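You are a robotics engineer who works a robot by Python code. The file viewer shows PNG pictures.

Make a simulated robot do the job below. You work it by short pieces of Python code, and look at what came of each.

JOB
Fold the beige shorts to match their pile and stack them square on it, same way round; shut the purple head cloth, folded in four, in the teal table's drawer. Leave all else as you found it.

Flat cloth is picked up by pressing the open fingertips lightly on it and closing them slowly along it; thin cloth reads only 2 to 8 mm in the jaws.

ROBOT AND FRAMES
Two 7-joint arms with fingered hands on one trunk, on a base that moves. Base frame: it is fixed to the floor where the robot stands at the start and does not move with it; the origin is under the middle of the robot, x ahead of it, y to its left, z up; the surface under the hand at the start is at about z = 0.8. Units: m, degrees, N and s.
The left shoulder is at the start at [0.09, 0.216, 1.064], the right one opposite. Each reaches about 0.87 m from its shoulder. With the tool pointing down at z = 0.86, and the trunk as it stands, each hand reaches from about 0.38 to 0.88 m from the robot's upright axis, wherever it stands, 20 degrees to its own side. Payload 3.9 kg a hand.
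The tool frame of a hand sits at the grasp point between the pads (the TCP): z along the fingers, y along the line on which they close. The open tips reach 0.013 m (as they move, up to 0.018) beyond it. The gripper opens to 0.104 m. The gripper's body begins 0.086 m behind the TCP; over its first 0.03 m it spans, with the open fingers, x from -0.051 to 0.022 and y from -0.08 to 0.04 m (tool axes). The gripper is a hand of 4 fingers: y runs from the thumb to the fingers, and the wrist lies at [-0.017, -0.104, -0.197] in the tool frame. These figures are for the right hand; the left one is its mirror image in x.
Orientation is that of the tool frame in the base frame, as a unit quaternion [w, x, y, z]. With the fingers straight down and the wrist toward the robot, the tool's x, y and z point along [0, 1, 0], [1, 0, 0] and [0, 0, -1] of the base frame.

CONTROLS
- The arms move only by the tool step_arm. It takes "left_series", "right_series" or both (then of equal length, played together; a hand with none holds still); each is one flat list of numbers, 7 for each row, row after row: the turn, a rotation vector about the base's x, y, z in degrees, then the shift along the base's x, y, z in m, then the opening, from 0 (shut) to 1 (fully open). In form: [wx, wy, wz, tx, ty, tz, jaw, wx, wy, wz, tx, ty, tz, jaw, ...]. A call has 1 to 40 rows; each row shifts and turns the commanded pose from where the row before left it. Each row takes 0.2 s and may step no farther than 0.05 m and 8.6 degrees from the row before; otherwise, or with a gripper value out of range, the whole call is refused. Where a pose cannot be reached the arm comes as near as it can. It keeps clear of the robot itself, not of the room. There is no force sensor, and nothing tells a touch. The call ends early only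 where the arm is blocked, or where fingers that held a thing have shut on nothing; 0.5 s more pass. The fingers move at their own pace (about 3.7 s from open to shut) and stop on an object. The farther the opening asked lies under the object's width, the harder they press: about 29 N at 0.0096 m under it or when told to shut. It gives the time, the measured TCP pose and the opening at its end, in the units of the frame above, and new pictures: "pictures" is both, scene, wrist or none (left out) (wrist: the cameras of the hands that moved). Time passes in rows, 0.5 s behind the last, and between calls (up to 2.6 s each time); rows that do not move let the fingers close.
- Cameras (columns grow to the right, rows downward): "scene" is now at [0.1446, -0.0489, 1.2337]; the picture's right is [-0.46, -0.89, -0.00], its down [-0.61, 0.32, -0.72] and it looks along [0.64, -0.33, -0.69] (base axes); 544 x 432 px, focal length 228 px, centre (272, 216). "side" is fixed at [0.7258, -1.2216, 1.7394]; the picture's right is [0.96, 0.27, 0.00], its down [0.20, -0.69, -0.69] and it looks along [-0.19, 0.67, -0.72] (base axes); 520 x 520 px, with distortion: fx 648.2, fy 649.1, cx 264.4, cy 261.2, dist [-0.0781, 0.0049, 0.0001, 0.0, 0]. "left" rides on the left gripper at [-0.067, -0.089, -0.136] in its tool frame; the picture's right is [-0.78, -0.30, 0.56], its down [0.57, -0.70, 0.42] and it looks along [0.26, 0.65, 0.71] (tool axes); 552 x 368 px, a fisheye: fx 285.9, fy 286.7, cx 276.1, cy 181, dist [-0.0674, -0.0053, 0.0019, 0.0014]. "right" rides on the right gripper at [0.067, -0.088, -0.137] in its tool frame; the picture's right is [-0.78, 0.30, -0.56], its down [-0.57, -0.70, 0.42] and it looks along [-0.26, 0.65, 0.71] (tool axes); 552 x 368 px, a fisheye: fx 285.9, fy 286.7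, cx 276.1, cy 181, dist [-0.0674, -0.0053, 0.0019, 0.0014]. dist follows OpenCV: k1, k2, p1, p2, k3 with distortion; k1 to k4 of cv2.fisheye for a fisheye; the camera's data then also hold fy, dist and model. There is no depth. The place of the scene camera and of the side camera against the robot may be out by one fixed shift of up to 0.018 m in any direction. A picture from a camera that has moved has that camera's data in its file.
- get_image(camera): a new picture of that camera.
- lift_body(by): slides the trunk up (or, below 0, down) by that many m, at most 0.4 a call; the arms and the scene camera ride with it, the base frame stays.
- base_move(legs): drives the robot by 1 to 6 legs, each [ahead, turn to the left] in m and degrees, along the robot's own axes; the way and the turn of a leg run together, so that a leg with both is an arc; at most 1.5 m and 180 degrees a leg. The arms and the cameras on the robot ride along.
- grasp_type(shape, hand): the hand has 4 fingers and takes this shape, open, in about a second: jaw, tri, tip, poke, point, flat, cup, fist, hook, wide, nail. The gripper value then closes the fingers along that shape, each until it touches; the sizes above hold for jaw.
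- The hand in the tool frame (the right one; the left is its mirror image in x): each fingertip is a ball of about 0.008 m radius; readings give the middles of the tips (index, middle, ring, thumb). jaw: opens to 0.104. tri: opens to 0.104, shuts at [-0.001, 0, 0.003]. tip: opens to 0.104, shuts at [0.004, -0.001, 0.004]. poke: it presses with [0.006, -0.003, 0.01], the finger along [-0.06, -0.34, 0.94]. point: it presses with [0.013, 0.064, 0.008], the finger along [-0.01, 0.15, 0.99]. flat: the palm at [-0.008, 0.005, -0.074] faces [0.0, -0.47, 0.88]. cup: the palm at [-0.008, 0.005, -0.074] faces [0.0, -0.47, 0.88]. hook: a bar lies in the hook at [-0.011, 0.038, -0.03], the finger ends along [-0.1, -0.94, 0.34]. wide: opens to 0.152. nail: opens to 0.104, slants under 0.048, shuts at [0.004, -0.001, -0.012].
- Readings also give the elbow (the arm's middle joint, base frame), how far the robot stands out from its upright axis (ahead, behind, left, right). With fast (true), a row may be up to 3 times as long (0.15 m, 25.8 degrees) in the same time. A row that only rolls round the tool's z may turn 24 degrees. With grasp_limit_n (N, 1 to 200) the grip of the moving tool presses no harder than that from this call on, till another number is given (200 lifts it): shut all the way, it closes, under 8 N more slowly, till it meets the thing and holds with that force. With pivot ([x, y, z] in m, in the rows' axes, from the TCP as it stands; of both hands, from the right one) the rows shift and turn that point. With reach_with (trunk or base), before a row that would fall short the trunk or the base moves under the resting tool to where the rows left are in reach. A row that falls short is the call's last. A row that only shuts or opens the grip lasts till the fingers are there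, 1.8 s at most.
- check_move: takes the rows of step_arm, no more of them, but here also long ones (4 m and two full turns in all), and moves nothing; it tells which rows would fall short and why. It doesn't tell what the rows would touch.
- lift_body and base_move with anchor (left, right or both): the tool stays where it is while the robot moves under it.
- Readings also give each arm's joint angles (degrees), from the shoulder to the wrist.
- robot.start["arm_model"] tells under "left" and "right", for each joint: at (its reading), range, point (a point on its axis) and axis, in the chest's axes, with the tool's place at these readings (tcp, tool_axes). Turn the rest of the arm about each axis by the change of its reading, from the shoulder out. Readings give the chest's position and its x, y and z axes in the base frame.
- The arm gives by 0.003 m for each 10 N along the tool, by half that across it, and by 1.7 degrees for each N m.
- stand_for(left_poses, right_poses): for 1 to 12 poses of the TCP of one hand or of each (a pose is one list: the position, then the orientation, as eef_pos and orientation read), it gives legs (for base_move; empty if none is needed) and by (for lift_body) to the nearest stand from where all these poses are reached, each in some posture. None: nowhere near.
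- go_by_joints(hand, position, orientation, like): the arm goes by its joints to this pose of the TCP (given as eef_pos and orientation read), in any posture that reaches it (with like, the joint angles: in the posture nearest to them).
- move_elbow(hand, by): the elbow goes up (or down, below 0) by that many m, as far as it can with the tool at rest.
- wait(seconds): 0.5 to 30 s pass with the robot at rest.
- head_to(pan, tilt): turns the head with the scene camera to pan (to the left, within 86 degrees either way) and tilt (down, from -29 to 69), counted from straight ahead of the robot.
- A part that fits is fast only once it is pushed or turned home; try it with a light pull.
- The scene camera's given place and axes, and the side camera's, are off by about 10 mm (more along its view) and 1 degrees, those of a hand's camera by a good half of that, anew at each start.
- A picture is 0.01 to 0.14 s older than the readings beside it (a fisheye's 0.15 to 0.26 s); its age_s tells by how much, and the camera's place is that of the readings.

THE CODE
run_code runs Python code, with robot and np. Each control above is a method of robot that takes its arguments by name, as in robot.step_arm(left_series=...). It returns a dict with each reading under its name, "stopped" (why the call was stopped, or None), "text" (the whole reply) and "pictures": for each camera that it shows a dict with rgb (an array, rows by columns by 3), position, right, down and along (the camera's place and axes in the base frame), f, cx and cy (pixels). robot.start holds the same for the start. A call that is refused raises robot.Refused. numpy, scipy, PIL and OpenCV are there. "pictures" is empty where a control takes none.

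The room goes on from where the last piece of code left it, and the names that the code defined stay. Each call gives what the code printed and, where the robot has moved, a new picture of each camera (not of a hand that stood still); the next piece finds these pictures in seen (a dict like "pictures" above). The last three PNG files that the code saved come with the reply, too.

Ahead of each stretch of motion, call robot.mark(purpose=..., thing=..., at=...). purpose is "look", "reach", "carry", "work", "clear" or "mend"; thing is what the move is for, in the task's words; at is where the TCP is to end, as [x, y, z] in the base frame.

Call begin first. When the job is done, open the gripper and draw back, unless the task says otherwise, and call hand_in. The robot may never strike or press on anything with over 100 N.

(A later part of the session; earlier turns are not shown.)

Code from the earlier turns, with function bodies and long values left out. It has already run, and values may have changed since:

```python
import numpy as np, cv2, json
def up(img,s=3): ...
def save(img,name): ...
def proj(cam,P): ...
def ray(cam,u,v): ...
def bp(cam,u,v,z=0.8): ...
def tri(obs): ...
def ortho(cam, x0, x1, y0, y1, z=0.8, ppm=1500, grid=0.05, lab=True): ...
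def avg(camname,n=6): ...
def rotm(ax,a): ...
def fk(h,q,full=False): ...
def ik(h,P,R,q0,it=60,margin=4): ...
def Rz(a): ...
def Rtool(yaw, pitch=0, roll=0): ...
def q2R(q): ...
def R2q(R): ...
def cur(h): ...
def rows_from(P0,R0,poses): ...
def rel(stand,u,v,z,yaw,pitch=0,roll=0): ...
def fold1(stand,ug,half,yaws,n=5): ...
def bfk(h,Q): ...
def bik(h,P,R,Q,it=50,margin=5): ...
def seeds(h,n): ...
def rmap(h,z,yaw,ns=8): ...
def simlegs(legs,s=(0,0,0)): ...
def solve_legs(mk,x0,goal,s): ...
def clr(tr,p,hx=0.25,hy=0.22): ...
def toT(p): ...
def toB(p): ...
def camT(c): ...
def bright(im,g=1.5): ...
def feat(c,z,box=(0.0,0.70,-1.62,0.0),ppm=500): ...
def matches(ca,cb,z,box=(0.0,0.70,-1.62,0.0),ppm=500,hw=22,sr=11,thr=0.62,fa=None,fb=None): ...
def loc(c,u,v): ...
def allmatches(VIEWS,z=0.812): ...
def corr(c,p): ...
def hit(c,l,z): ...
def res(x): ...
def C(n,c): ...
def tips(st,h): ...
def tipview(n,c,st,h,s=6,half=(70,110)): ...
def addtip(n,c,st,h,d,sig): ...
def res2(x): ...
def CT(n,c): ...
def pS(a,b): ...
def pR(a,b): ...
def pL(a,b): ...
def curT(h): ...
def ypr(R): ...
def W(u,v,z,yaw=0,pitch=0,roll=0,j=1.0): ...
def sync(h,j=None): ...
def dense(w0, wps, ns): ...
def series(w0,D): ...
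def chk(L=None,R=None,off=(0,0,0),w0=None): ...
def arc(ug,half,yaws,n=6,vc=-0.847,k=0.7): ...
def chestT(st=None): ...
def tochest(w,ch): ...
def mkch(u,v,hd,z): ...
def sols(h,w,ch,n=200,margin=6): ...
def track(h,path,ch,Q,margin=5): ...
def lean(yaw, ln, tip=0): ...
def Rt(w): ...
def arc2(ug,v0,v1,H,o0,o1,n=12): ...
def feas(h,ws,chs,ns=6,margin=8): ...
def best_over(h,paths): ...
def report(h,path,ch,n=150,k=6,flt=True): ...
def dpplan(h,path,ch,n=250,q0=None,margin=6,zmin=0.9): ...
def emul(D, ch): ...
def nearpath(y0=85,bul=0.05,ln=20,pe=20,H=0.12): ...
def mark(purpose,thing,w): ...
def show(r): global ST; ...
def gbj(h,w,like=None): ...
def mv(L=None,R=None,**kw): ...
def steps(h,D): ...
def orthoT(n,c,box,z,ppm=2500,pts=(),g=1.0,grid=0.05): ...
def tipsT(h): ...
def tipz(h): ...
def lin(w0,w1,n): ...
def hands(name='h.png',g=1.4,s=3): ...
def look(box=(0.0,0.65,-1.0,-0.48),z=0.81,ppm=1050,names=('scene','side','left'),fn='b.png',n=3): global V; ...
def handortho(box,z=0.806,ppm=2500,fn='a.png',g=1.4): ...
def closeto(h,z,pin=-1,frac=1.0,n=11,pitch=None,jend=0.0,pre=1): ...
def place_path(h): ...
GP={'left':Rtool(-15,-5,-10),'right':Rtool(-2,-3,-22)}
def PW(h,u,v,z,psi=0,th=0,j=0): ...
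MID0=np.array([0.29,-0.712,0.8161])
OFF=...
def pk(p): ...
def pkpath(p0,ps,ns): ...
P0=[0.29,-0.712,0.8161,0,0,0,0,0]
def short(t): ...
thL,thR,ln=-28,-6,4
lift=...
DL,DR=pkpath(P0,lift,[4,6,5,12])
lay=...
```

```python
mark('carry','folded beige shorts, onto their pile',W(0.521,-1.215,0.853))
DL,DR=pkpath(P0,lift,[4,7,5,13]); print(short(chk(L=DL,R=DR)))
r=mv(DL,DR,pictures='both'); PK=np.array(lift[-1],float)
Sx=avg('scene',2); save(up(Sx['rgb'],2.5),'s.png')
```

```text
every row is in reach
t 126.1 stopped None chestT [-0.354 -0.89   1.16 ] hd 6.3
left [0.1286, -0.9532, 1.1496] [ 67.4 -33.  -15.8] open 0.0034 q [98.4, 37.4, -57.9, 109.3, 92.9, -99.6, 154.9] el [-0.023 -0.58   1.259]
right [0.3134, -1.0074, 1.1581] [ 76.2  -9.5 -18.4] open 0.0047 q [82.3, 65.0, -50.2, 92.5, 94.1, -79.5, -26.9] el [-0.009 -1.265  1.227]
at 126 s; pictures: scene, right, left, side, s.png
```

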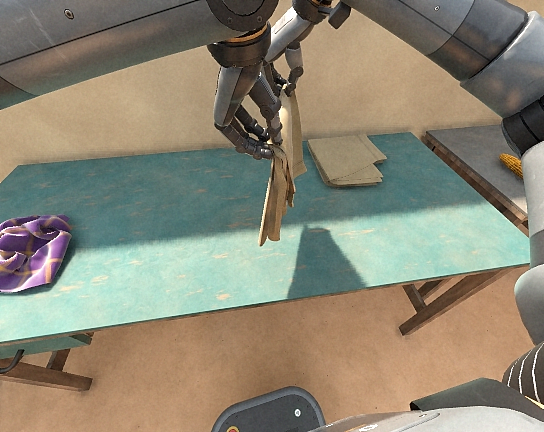

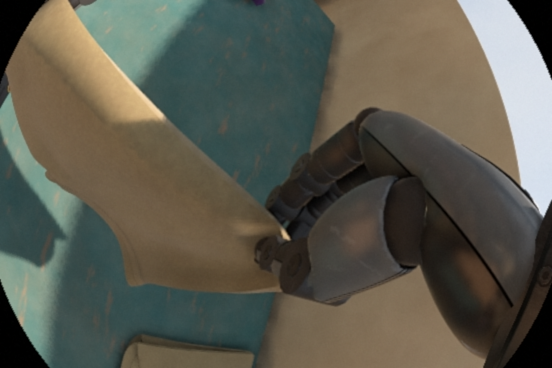

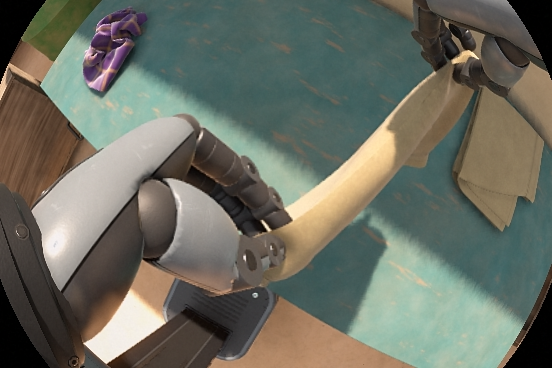

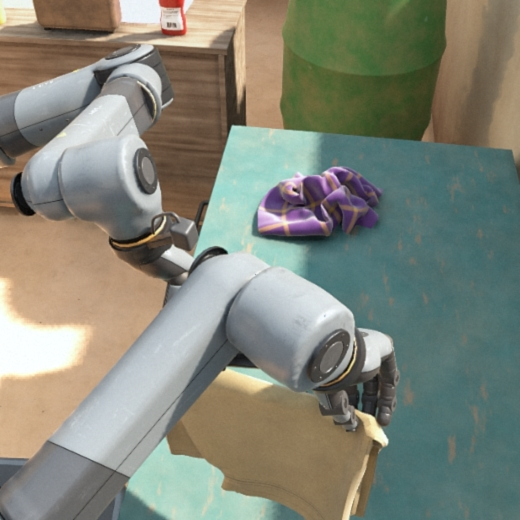

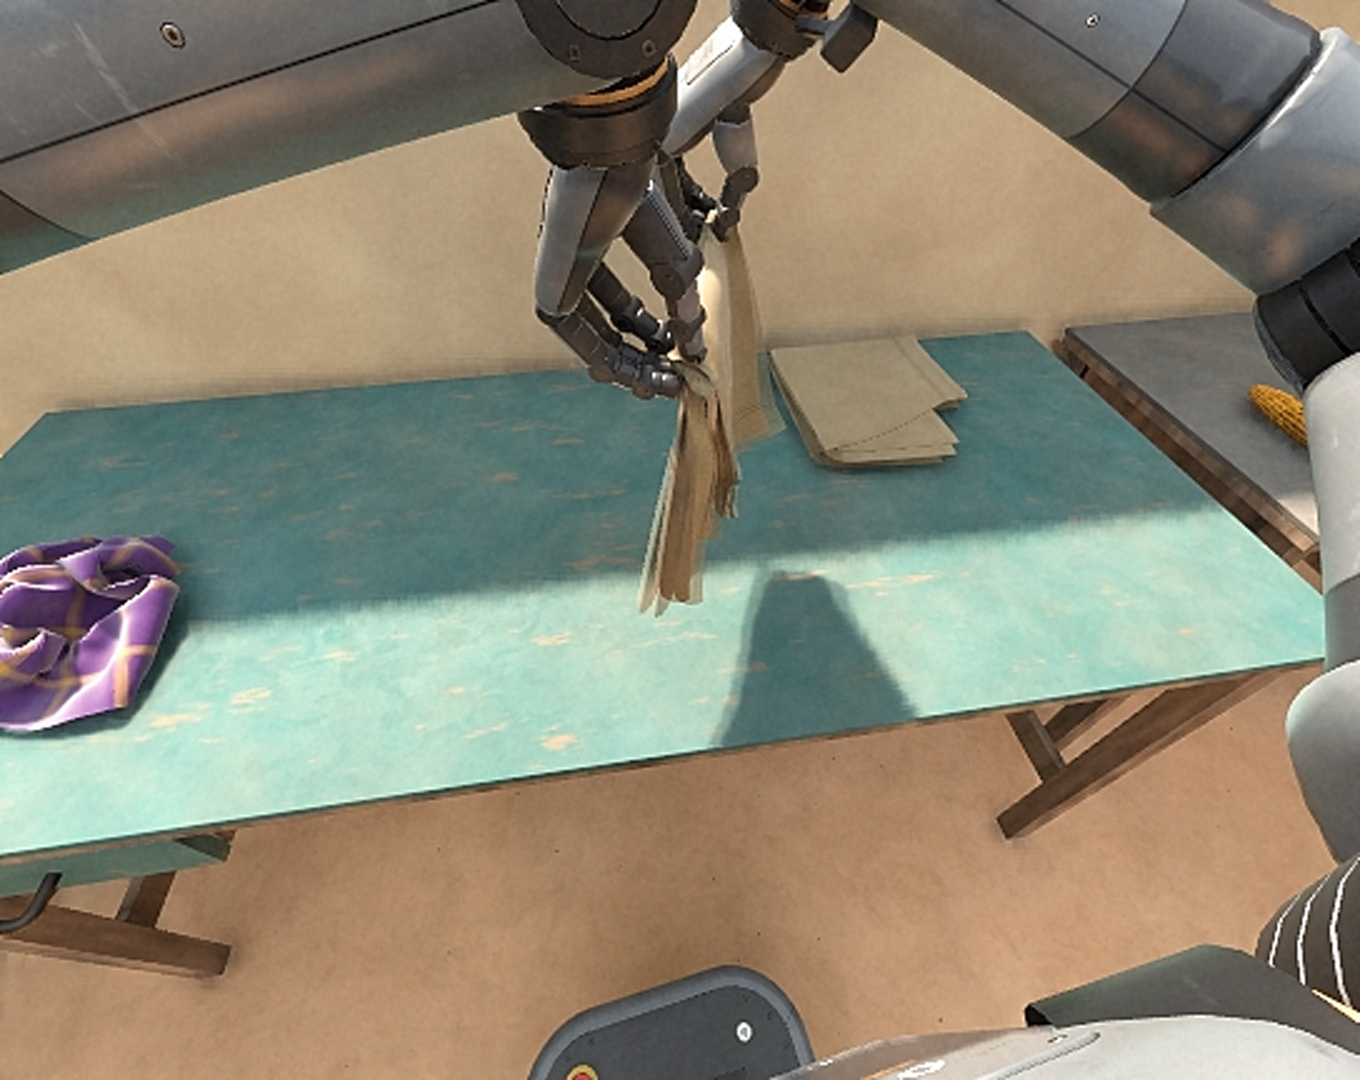

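```python
def pose_now():
    c=chestT(); return (c[0][0],c[0][1],np.degrees(np.arctan2(c[1][1,0],c[1][0,0])))
s0=pose_now()
legs,c=solve_legs(lambda p:[[0.10,-p[0]],[p[1],0],[0.06,p[2]]],[75,0.35,90],np.array([-0.13,-1.33,21]),s0); tr=simlegs(legs,s0)
print(legs,c,'leg clearance',clr(tr,(0.037,-1.63),0.25,0.24))
relR=Rz(-s0[2])@(curT('right')[0]-np.r_[s0[:2],0])
path=np.array([np.r_[t[:2],0]+Rz(t[2])@relR for t in tr]); print(path[::15],path[-1],path[:,0].max())
r=show(robot.base_move(legs=legs)); sync('left'); sync('right')
Sx=avg('scene',3); save(up(Sx['rgb'],2.5),'s.png')
```

```text
[[0.1, -80.9], [0.379, 0.0], [0.06, 95.6]] 1.257936988018675e-19 leg clearance 0.03512263566283945
[[ 0.312 -1.026  1.158]
 [ 0.226 -1.291  1.158]
 [ 0.04  -1.497  1.158]
 [-0.215 -1.609  1.158]
 [-0.267 -1.7    1.158]
 [-0.237 -1.809  1.158]
 [-0.206 -1.919  1.158]
 [-0.051 -1.98   1.158]
 [ 0.266 -1.852  1.158]
 [ 0.482 -1.588  1.158]] [ 0.546 -1.275  1.158] 0.5463735679672397
t 139.6 stopped None chestT [-0.136 -1.334  1.16 ] hd 19.9
left [0.3492, -1.2818, 1.1491] [ 80.8 -33.  -15.9] open 0.003 q [98.2, 37.6, -57.8, 109.6, 92.7, -99.5, 154.8] el [ 0.115 -0.953  1.259]
right [0.5409, -1.2914, 1.1579] [ 89.4  -9.3 -18.1] open 0.0038 q [82.2, 64.8, -50.0, 92.3, 94.1, -79.7, -26.7] el [ 0.288 -1.617  1.226]
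at 140 s; pictures: scene, right, left, side, s.png
```

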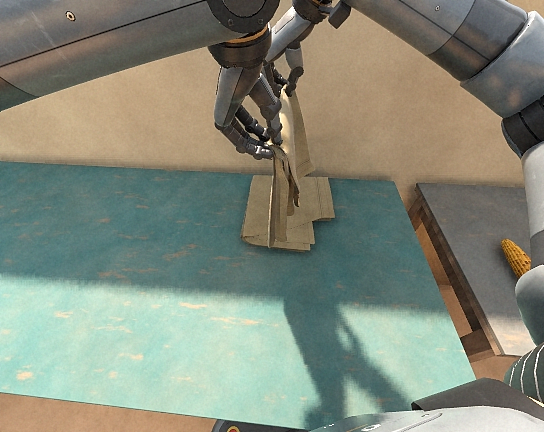

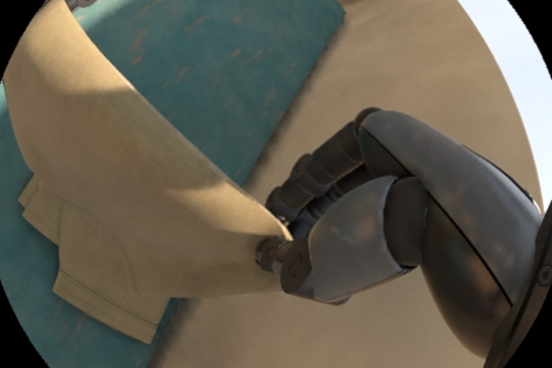

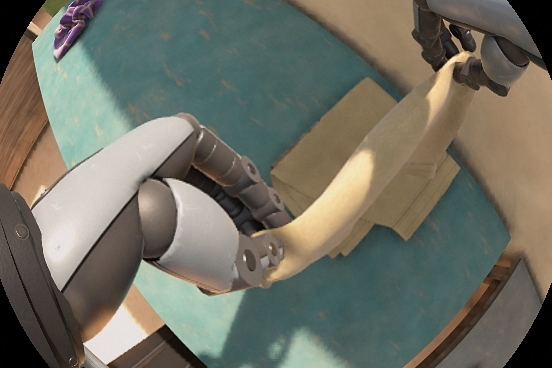

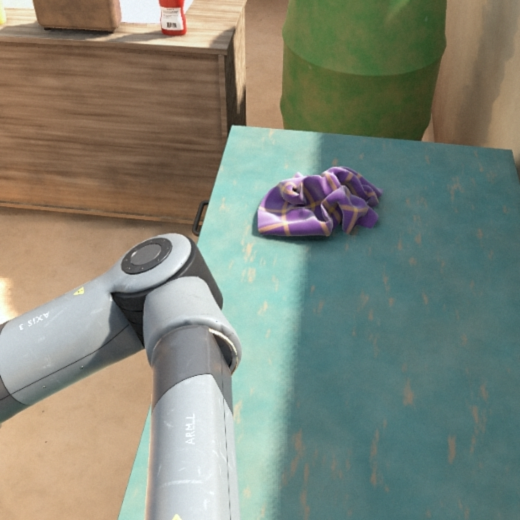

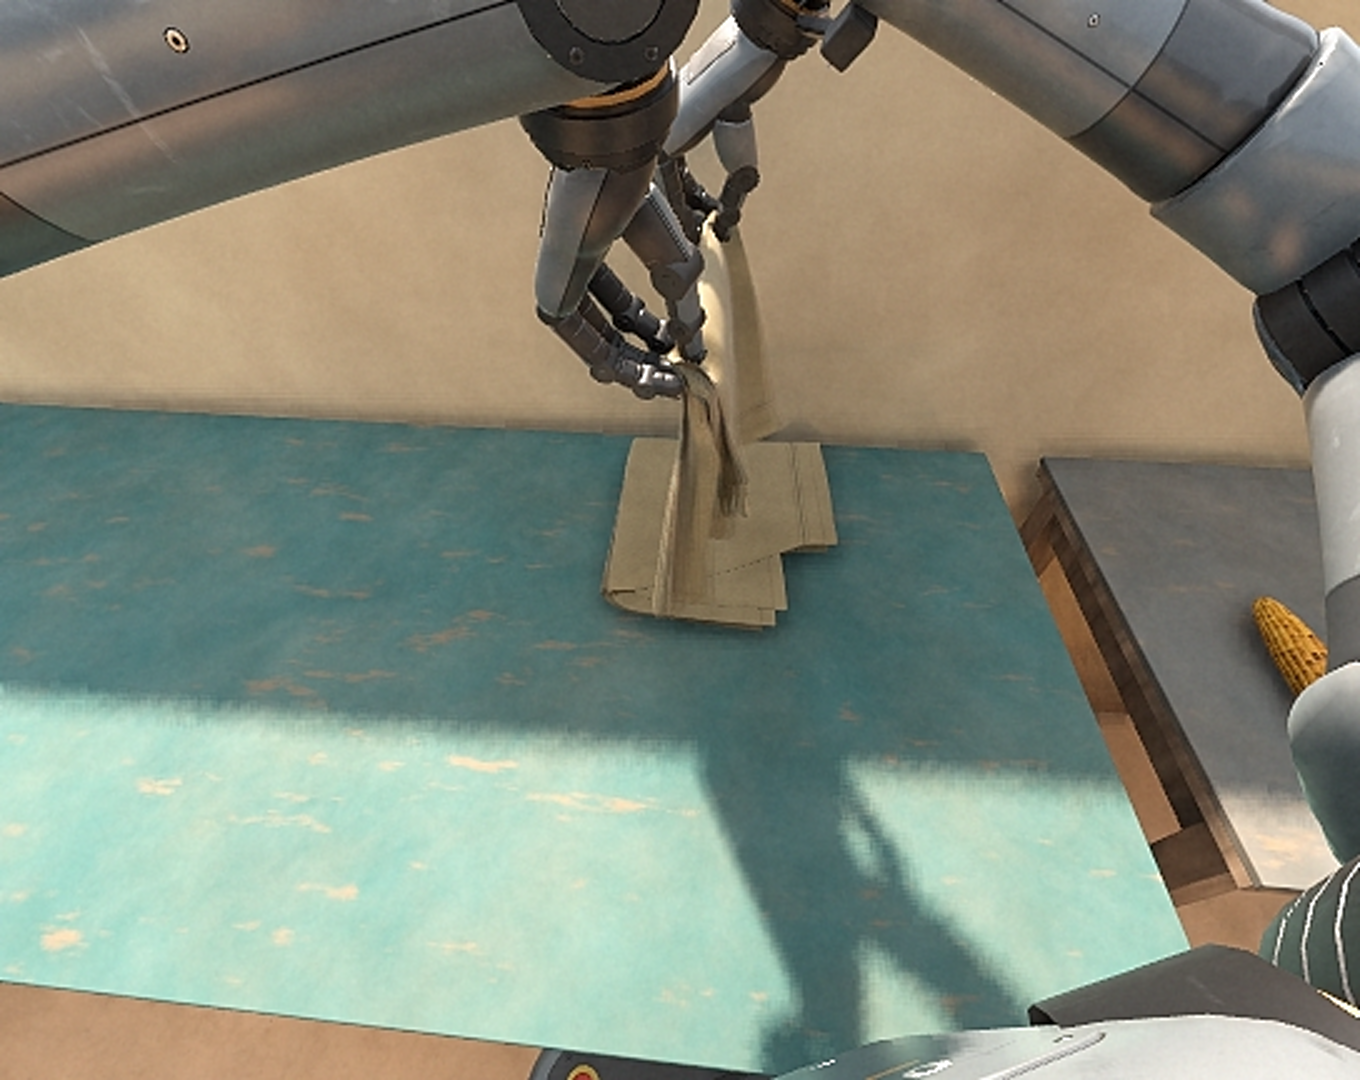

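```python
V={k:avg(k,4) for k in ('scene','left','right')}
cLf,cSc,cRt=[CT(k,V[k]) for k in('left','scene','right')]
save(np.hstack([orthoT(k,V[k],(0.3,0.75,-1.52,-1.12),0.83,ppm=1400,g=1.3) for k in ('scene','right','left')]),'c.png')
save(up(bright(V['scene']['rgb'][130:260,230:345],1.4),9),'a.png')
save(up(bright(V['right']['rgb'][120:360,0:300],1.8),4),'b.png')
```

```text
at 143 s; pictures: c.png, a.png, b.png
```

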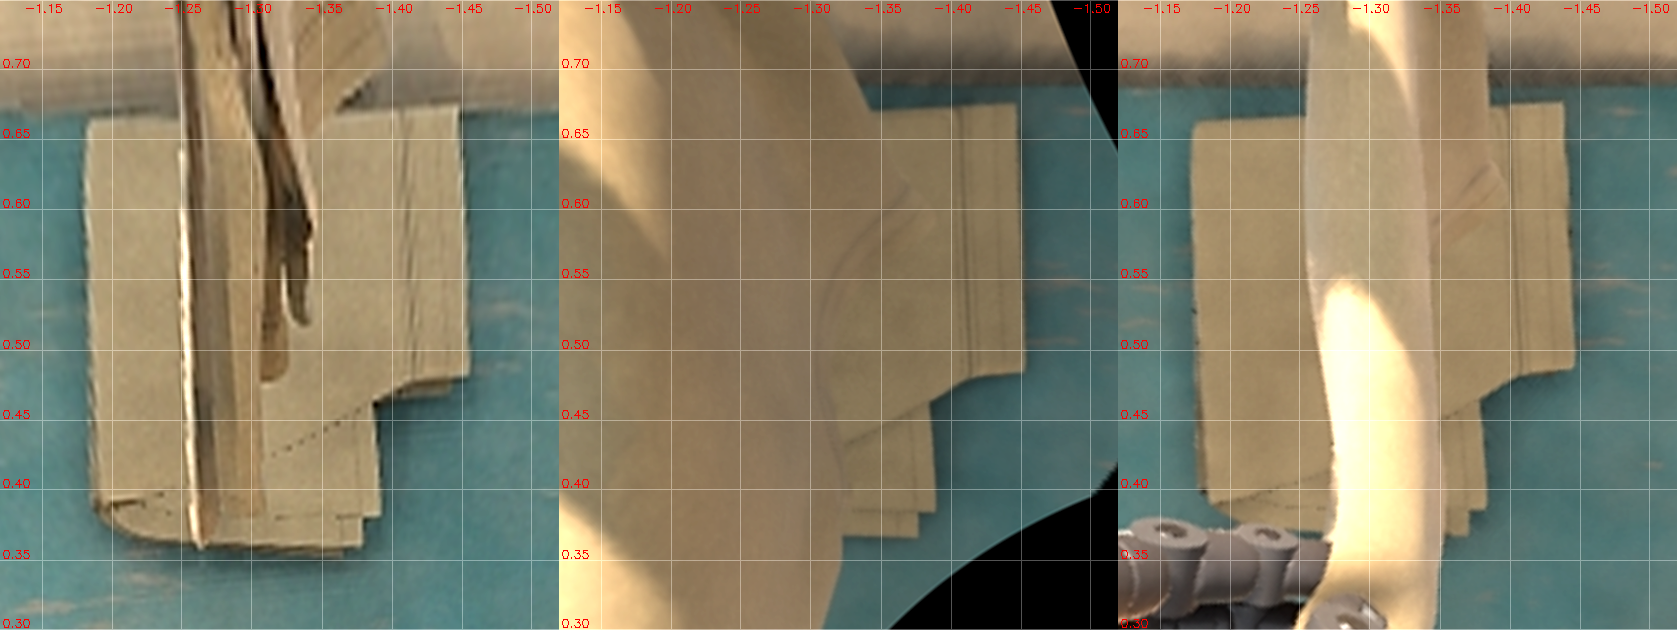

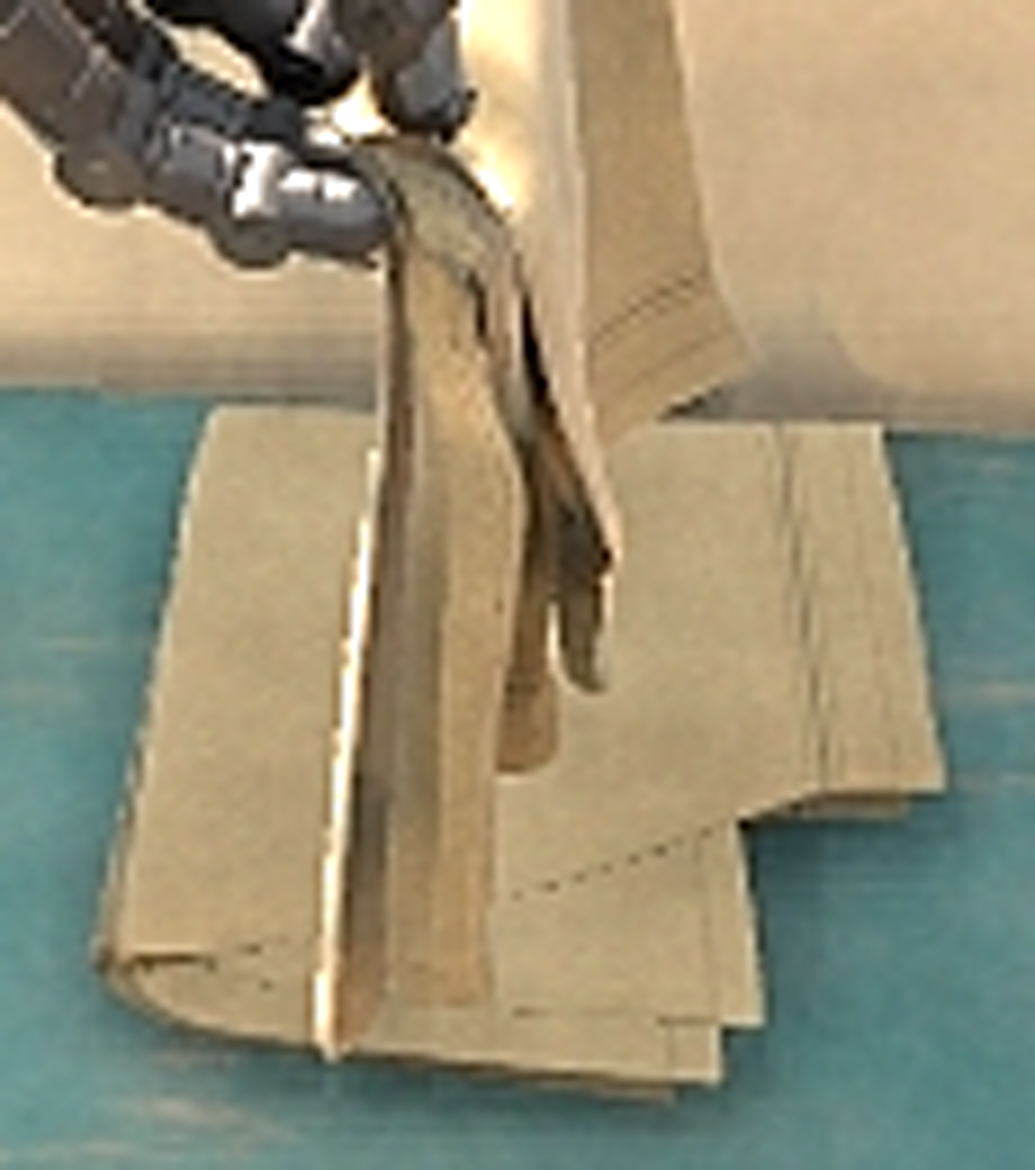

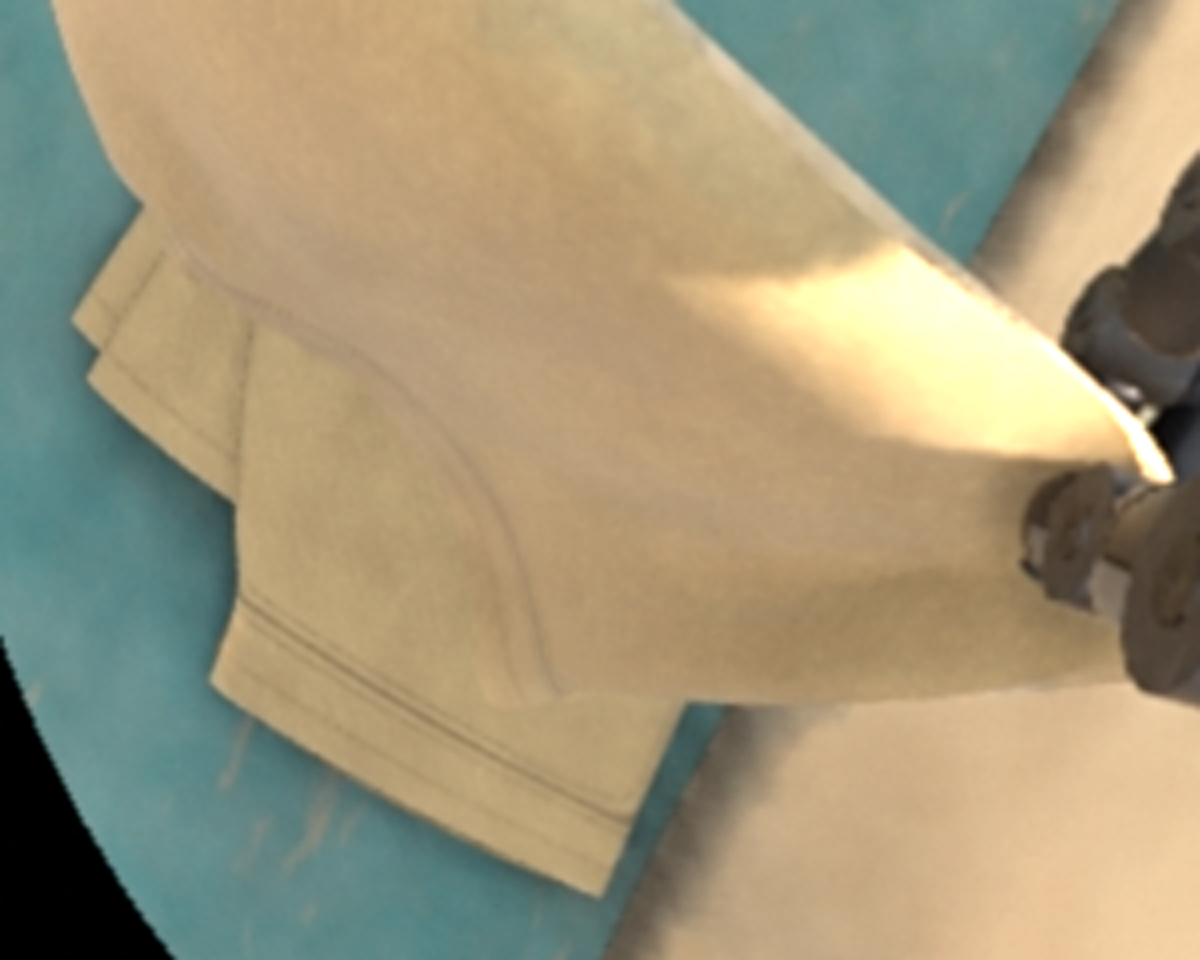

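```python
print('waist corner',tri([(cSc,312.6,170.6),(cRt,121.3,295.1)]))
PL,PR=curT('left')[0],curT('right')[0]
d=PR-PL; d0=OFF['right']-OFF['left']; psi=np.degrees(np.arctan2(d[1],d[0])-np.arctan2(d0[1],d0[0]))
mid=(PL+PR)/2-Rz(psi)@(OFF['left']+OFF['right'])/2
PK=np.r_[mid,psi,thL,thR,ln,0]; print(PK)
lay=[[0.52,-1.42,1.13,94,thL,thR,ln,0],[0.531,-1.47,1.075,94.7,thL,thR,ln,0],[0.53,-1.435,1.02,94.7,thL-2,thR-2,ln,0],[0.526,-1.33,0.935,94.7,-37,-15,ln,0],[0.522,-1.25,0.878,94.7,-43,-21,ln,0],[0.521,-1.215,0.855,94.7,-45,-24,ln,0]]
DL,DR=pkpath(PK,lay,[6,5,5,7,6,3]); c=chk(L=DL,R=DR); print(short(c),steps('left',DL),steps('right',DR))
if c.startswith('every'):
    r=mv(DL[:23],DR[:23],pictures='both'); restL,restR=DL[23:],DR[23:]
    Sx=avg('scene',2); save(up(bright(Sx['rgb'][120:290,210:400],1.4),6),'s.png')
```

```text
waist corner (array([ 0.55 , -1.377,  0.945]), [0.0, 0.0])
[  0.445  -1.286   1.149  89.332 -28.     -6.      4.      0.   ]
left hand would fall short: row 10, 11 (row 10: the arm would meet the robot's body; short by 0.01 m and 0.0 degrees; another posture o (np.float64(1.1), np.float64(0.034)) (np.float64(1.1), np.float64(0.032))
at 143 s; pictures: scene, side
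```

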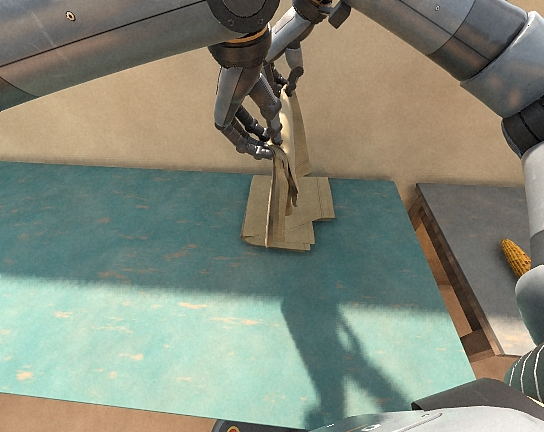

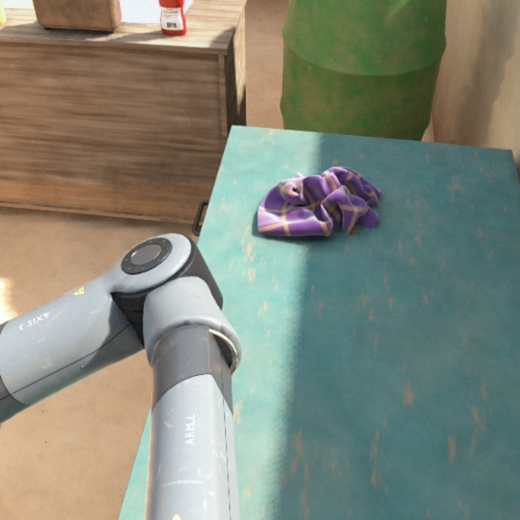

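```python
lay=[[0.52,-1.41,1.13,94,thL-3,thR,ln,0],[0.531,-1.455,1.07,94.7,thL-5,thR,ln,0],[0.53,-1.43,1.018,94.7,thL-5,thR-2,ln,0],[0.526,-1.33,0.935,94.7,-38,-15,ln,0],[0.522,-1.25,0.878,94.7,-43,-21,ln,0],[0.521,-1.215,0.855,94.7,-45,-24,ln,0]]
DL,DR=pkpath(PK,lay,[6,5,5,7,6,3]); c=chk(L=DL,R=DR); print(short(c),steps('left',DL),steps('right',DR))
if c.startswith('every'):
    r=mv(DL[:23],DR[:23],pictures='both'); restL,restR=DL[23:],DR[23:]
    Sx=avg('scene',2); save(up(bright(Sx['rgb'][120:290,210:400],1.4),6),'s.png')
```

```text
every row is in reach (np.float64(1.2), np.float64(0.033)) (np.float64(1.1), np.float64(0.031))
t 147.7 stopped None chestT [-0.136 -1.334  1.16 ] hd 19.9
left [0.4294, -1.3347, 0.935] [ 89.2 -43.2 -17.1] open 0.003 q [85.0, 23.9, -79.0, 96.1, 72.5, -71.7, 160.0] el [ 0.145 -0.991  1.161]
right [0.6219, -1.3258, 0.9434] [ 97.7 -19.  -18.1] open 0.0038 q [68.6, 54.3, -59.3, 76.2, 83.5, -67.2, -46.6] el [ 0.301 -1.589  1.146]
at 148 s; pictures: scene, right, left, side, s.png
```

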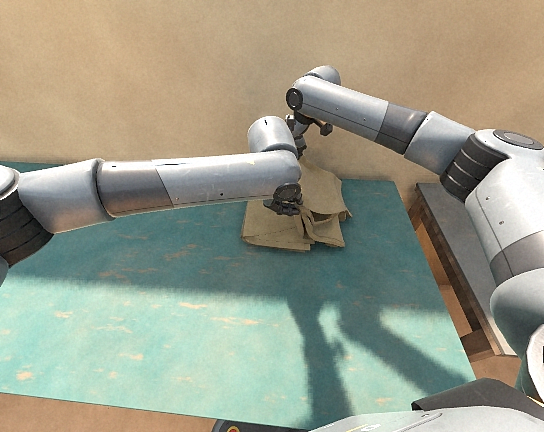

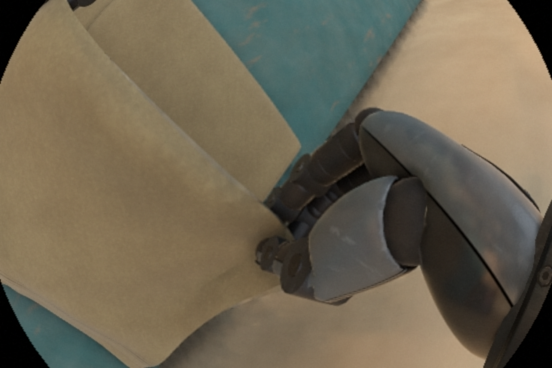

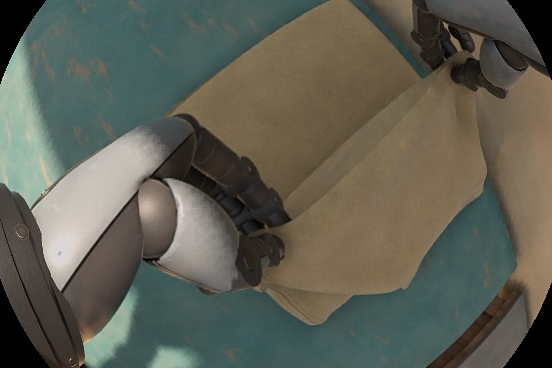

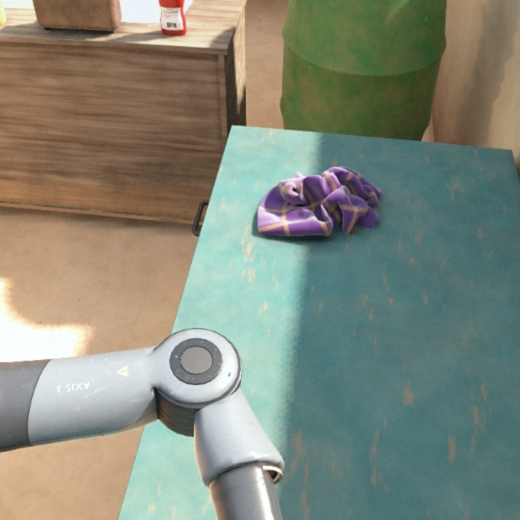

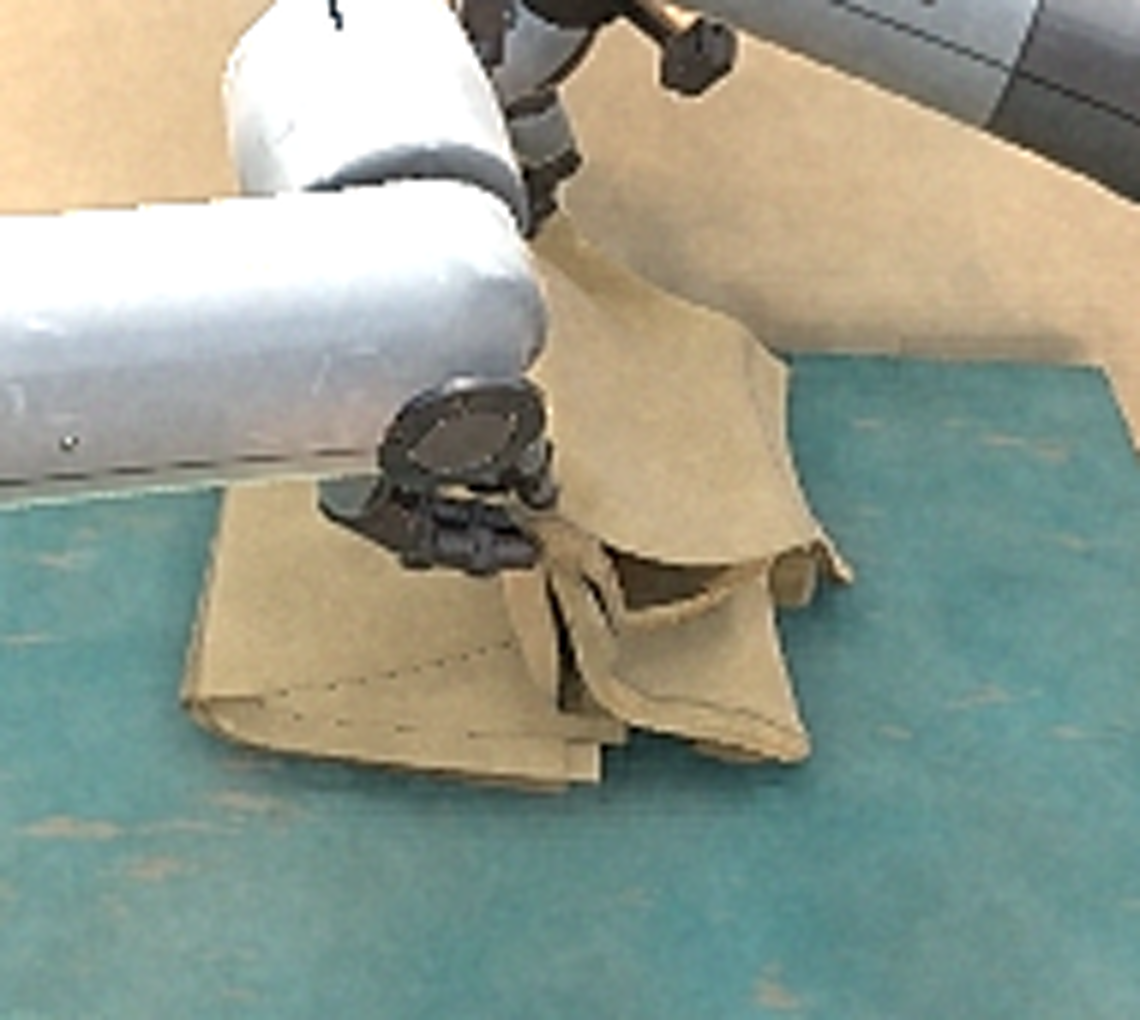

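```python
V={k:avg(k,6) for k in ('scene','left','right')}
save(cv2.resize(bright(V['scene']['rgb'][195:260,280:360],1.5),None,fx=16,fy=16,interpolation=cv2.INTER_LANCZOS4),'a.png')
save(up(bright(V['left']['rgb'][170:340,230:450],1.8),6),'b.png')
```

```text
at 148 s; pictures: a.png, b.png
```

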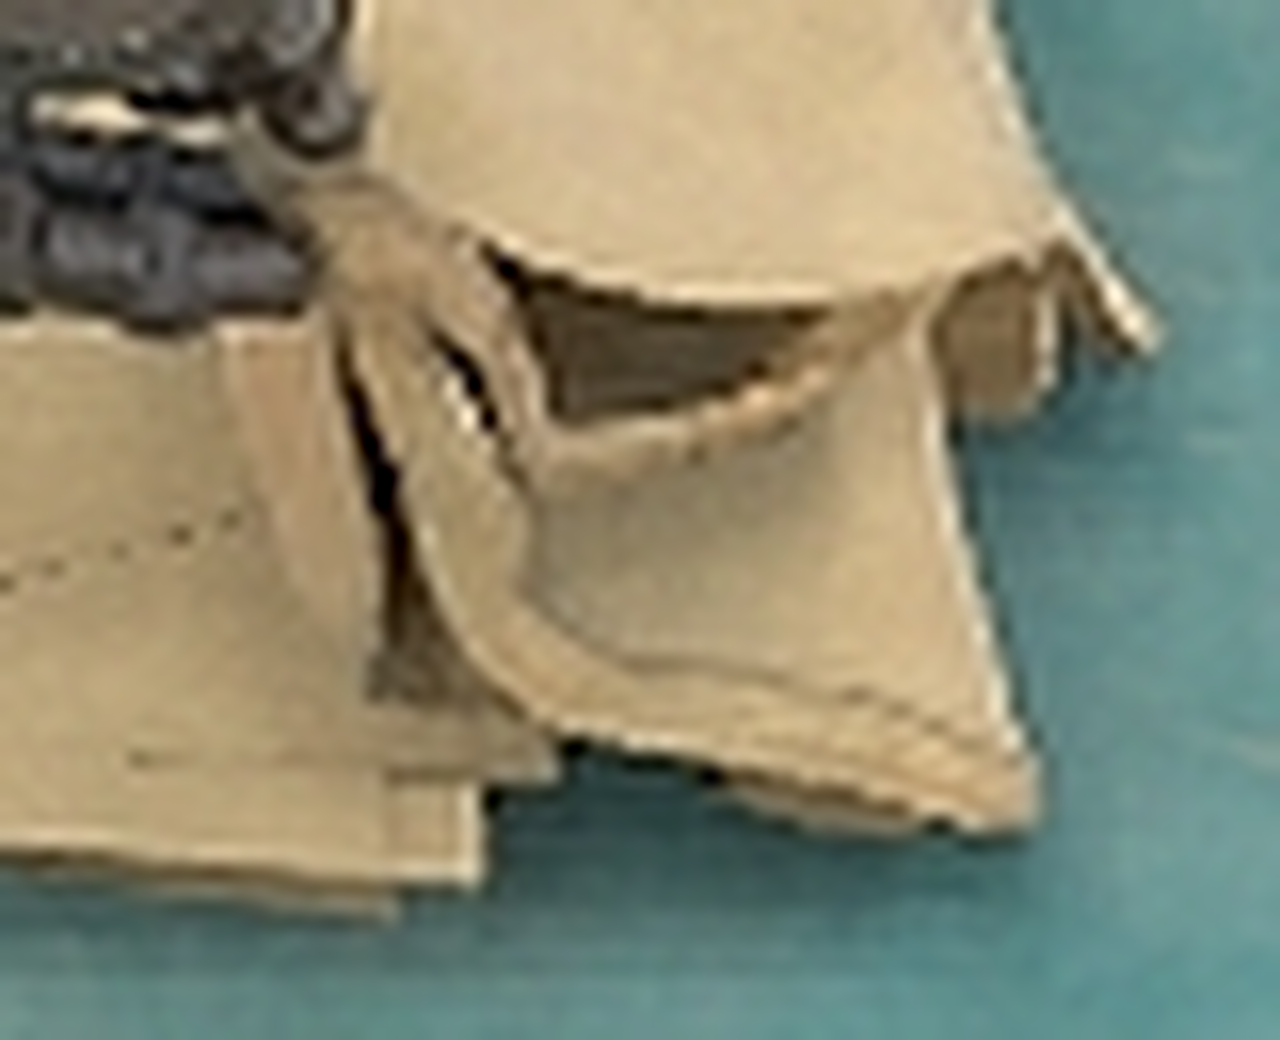

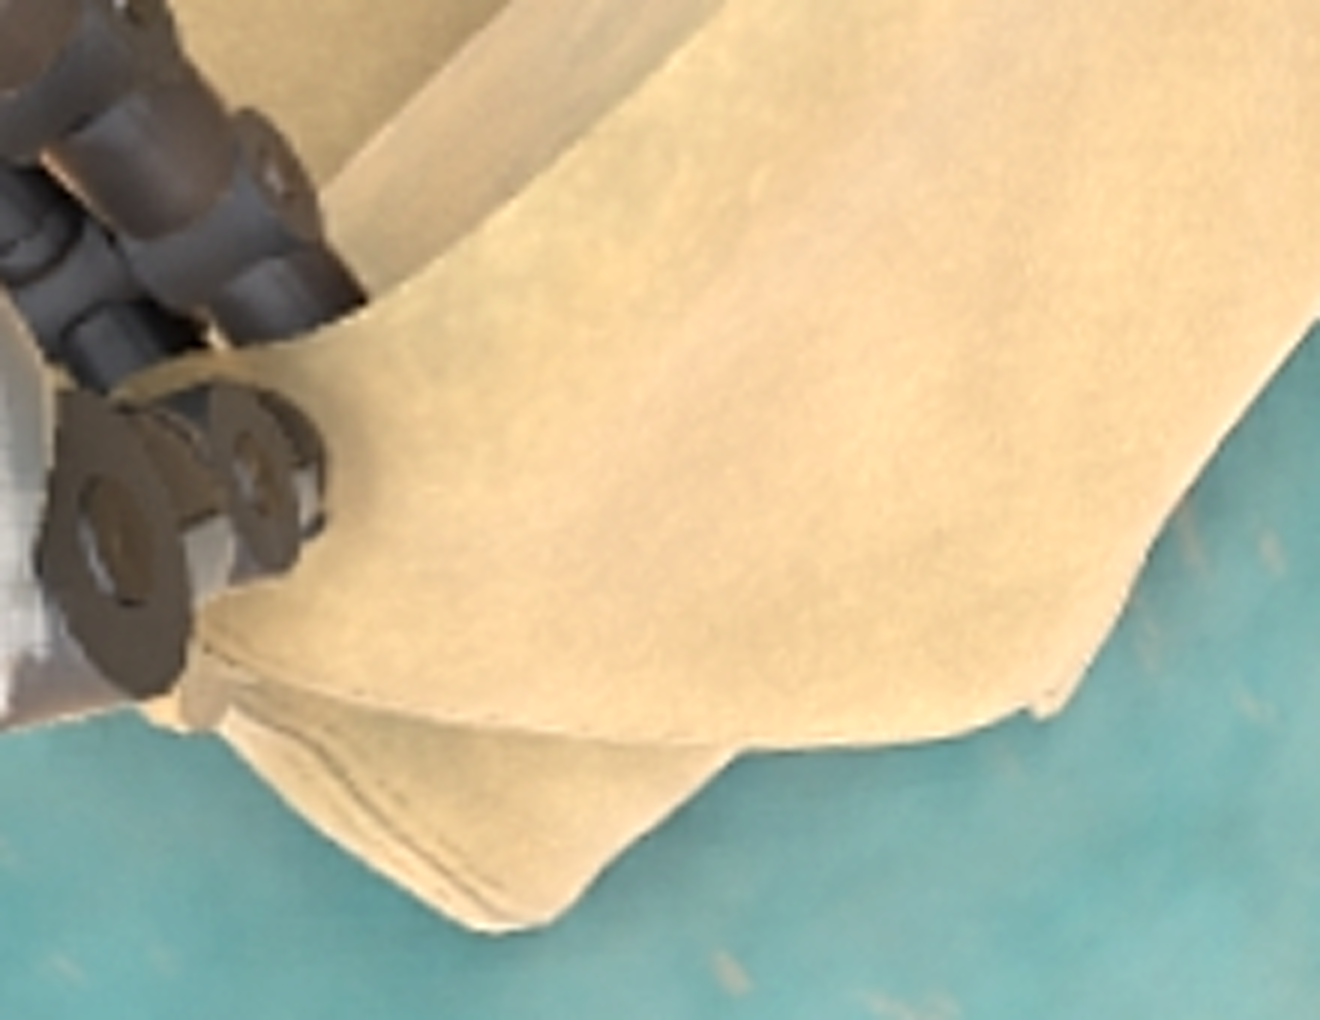

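```python
r=mv(restL,restR,pictures='both'); PK=np.array(lay[-1],float)
V={k:avg(k,4) for k in ('scene','left','right')}
save(np.hstack([orthoT(k,V[k],(0.3,0.75,-1.52,-1.12),0.845,ppm=1400,g=1.3) for k in ('scene','right','left')]),'c.png')
save(up(bright(V['scene']['rgb'][140:270,210:360],1.4),8),'s.png')
```

```text
t 150.3 stopped None chestT [-0.136 -1.334  1.16 ] hd 19.9
left [0.4237, -1.2198, 0.8559] [ 91.5 -50.9 -17.6] open 0.0029 q [71.0, 40.4, -81.4, 101.9, 68.6, -56.7, 149.2] el [ 0.085 -0.907  1.117]
right [0.6164, -1.2109, 0.8639] [100.3 -28.2 -17.4] open 0.0036 q [75.0, 26.4, -69.0, 49.0, 74.0, -65.1, -44.1] el [ 0.302 -1.448  1.118]
at 150 s; pictures: scene, right, left, side, c.png, s.png
```

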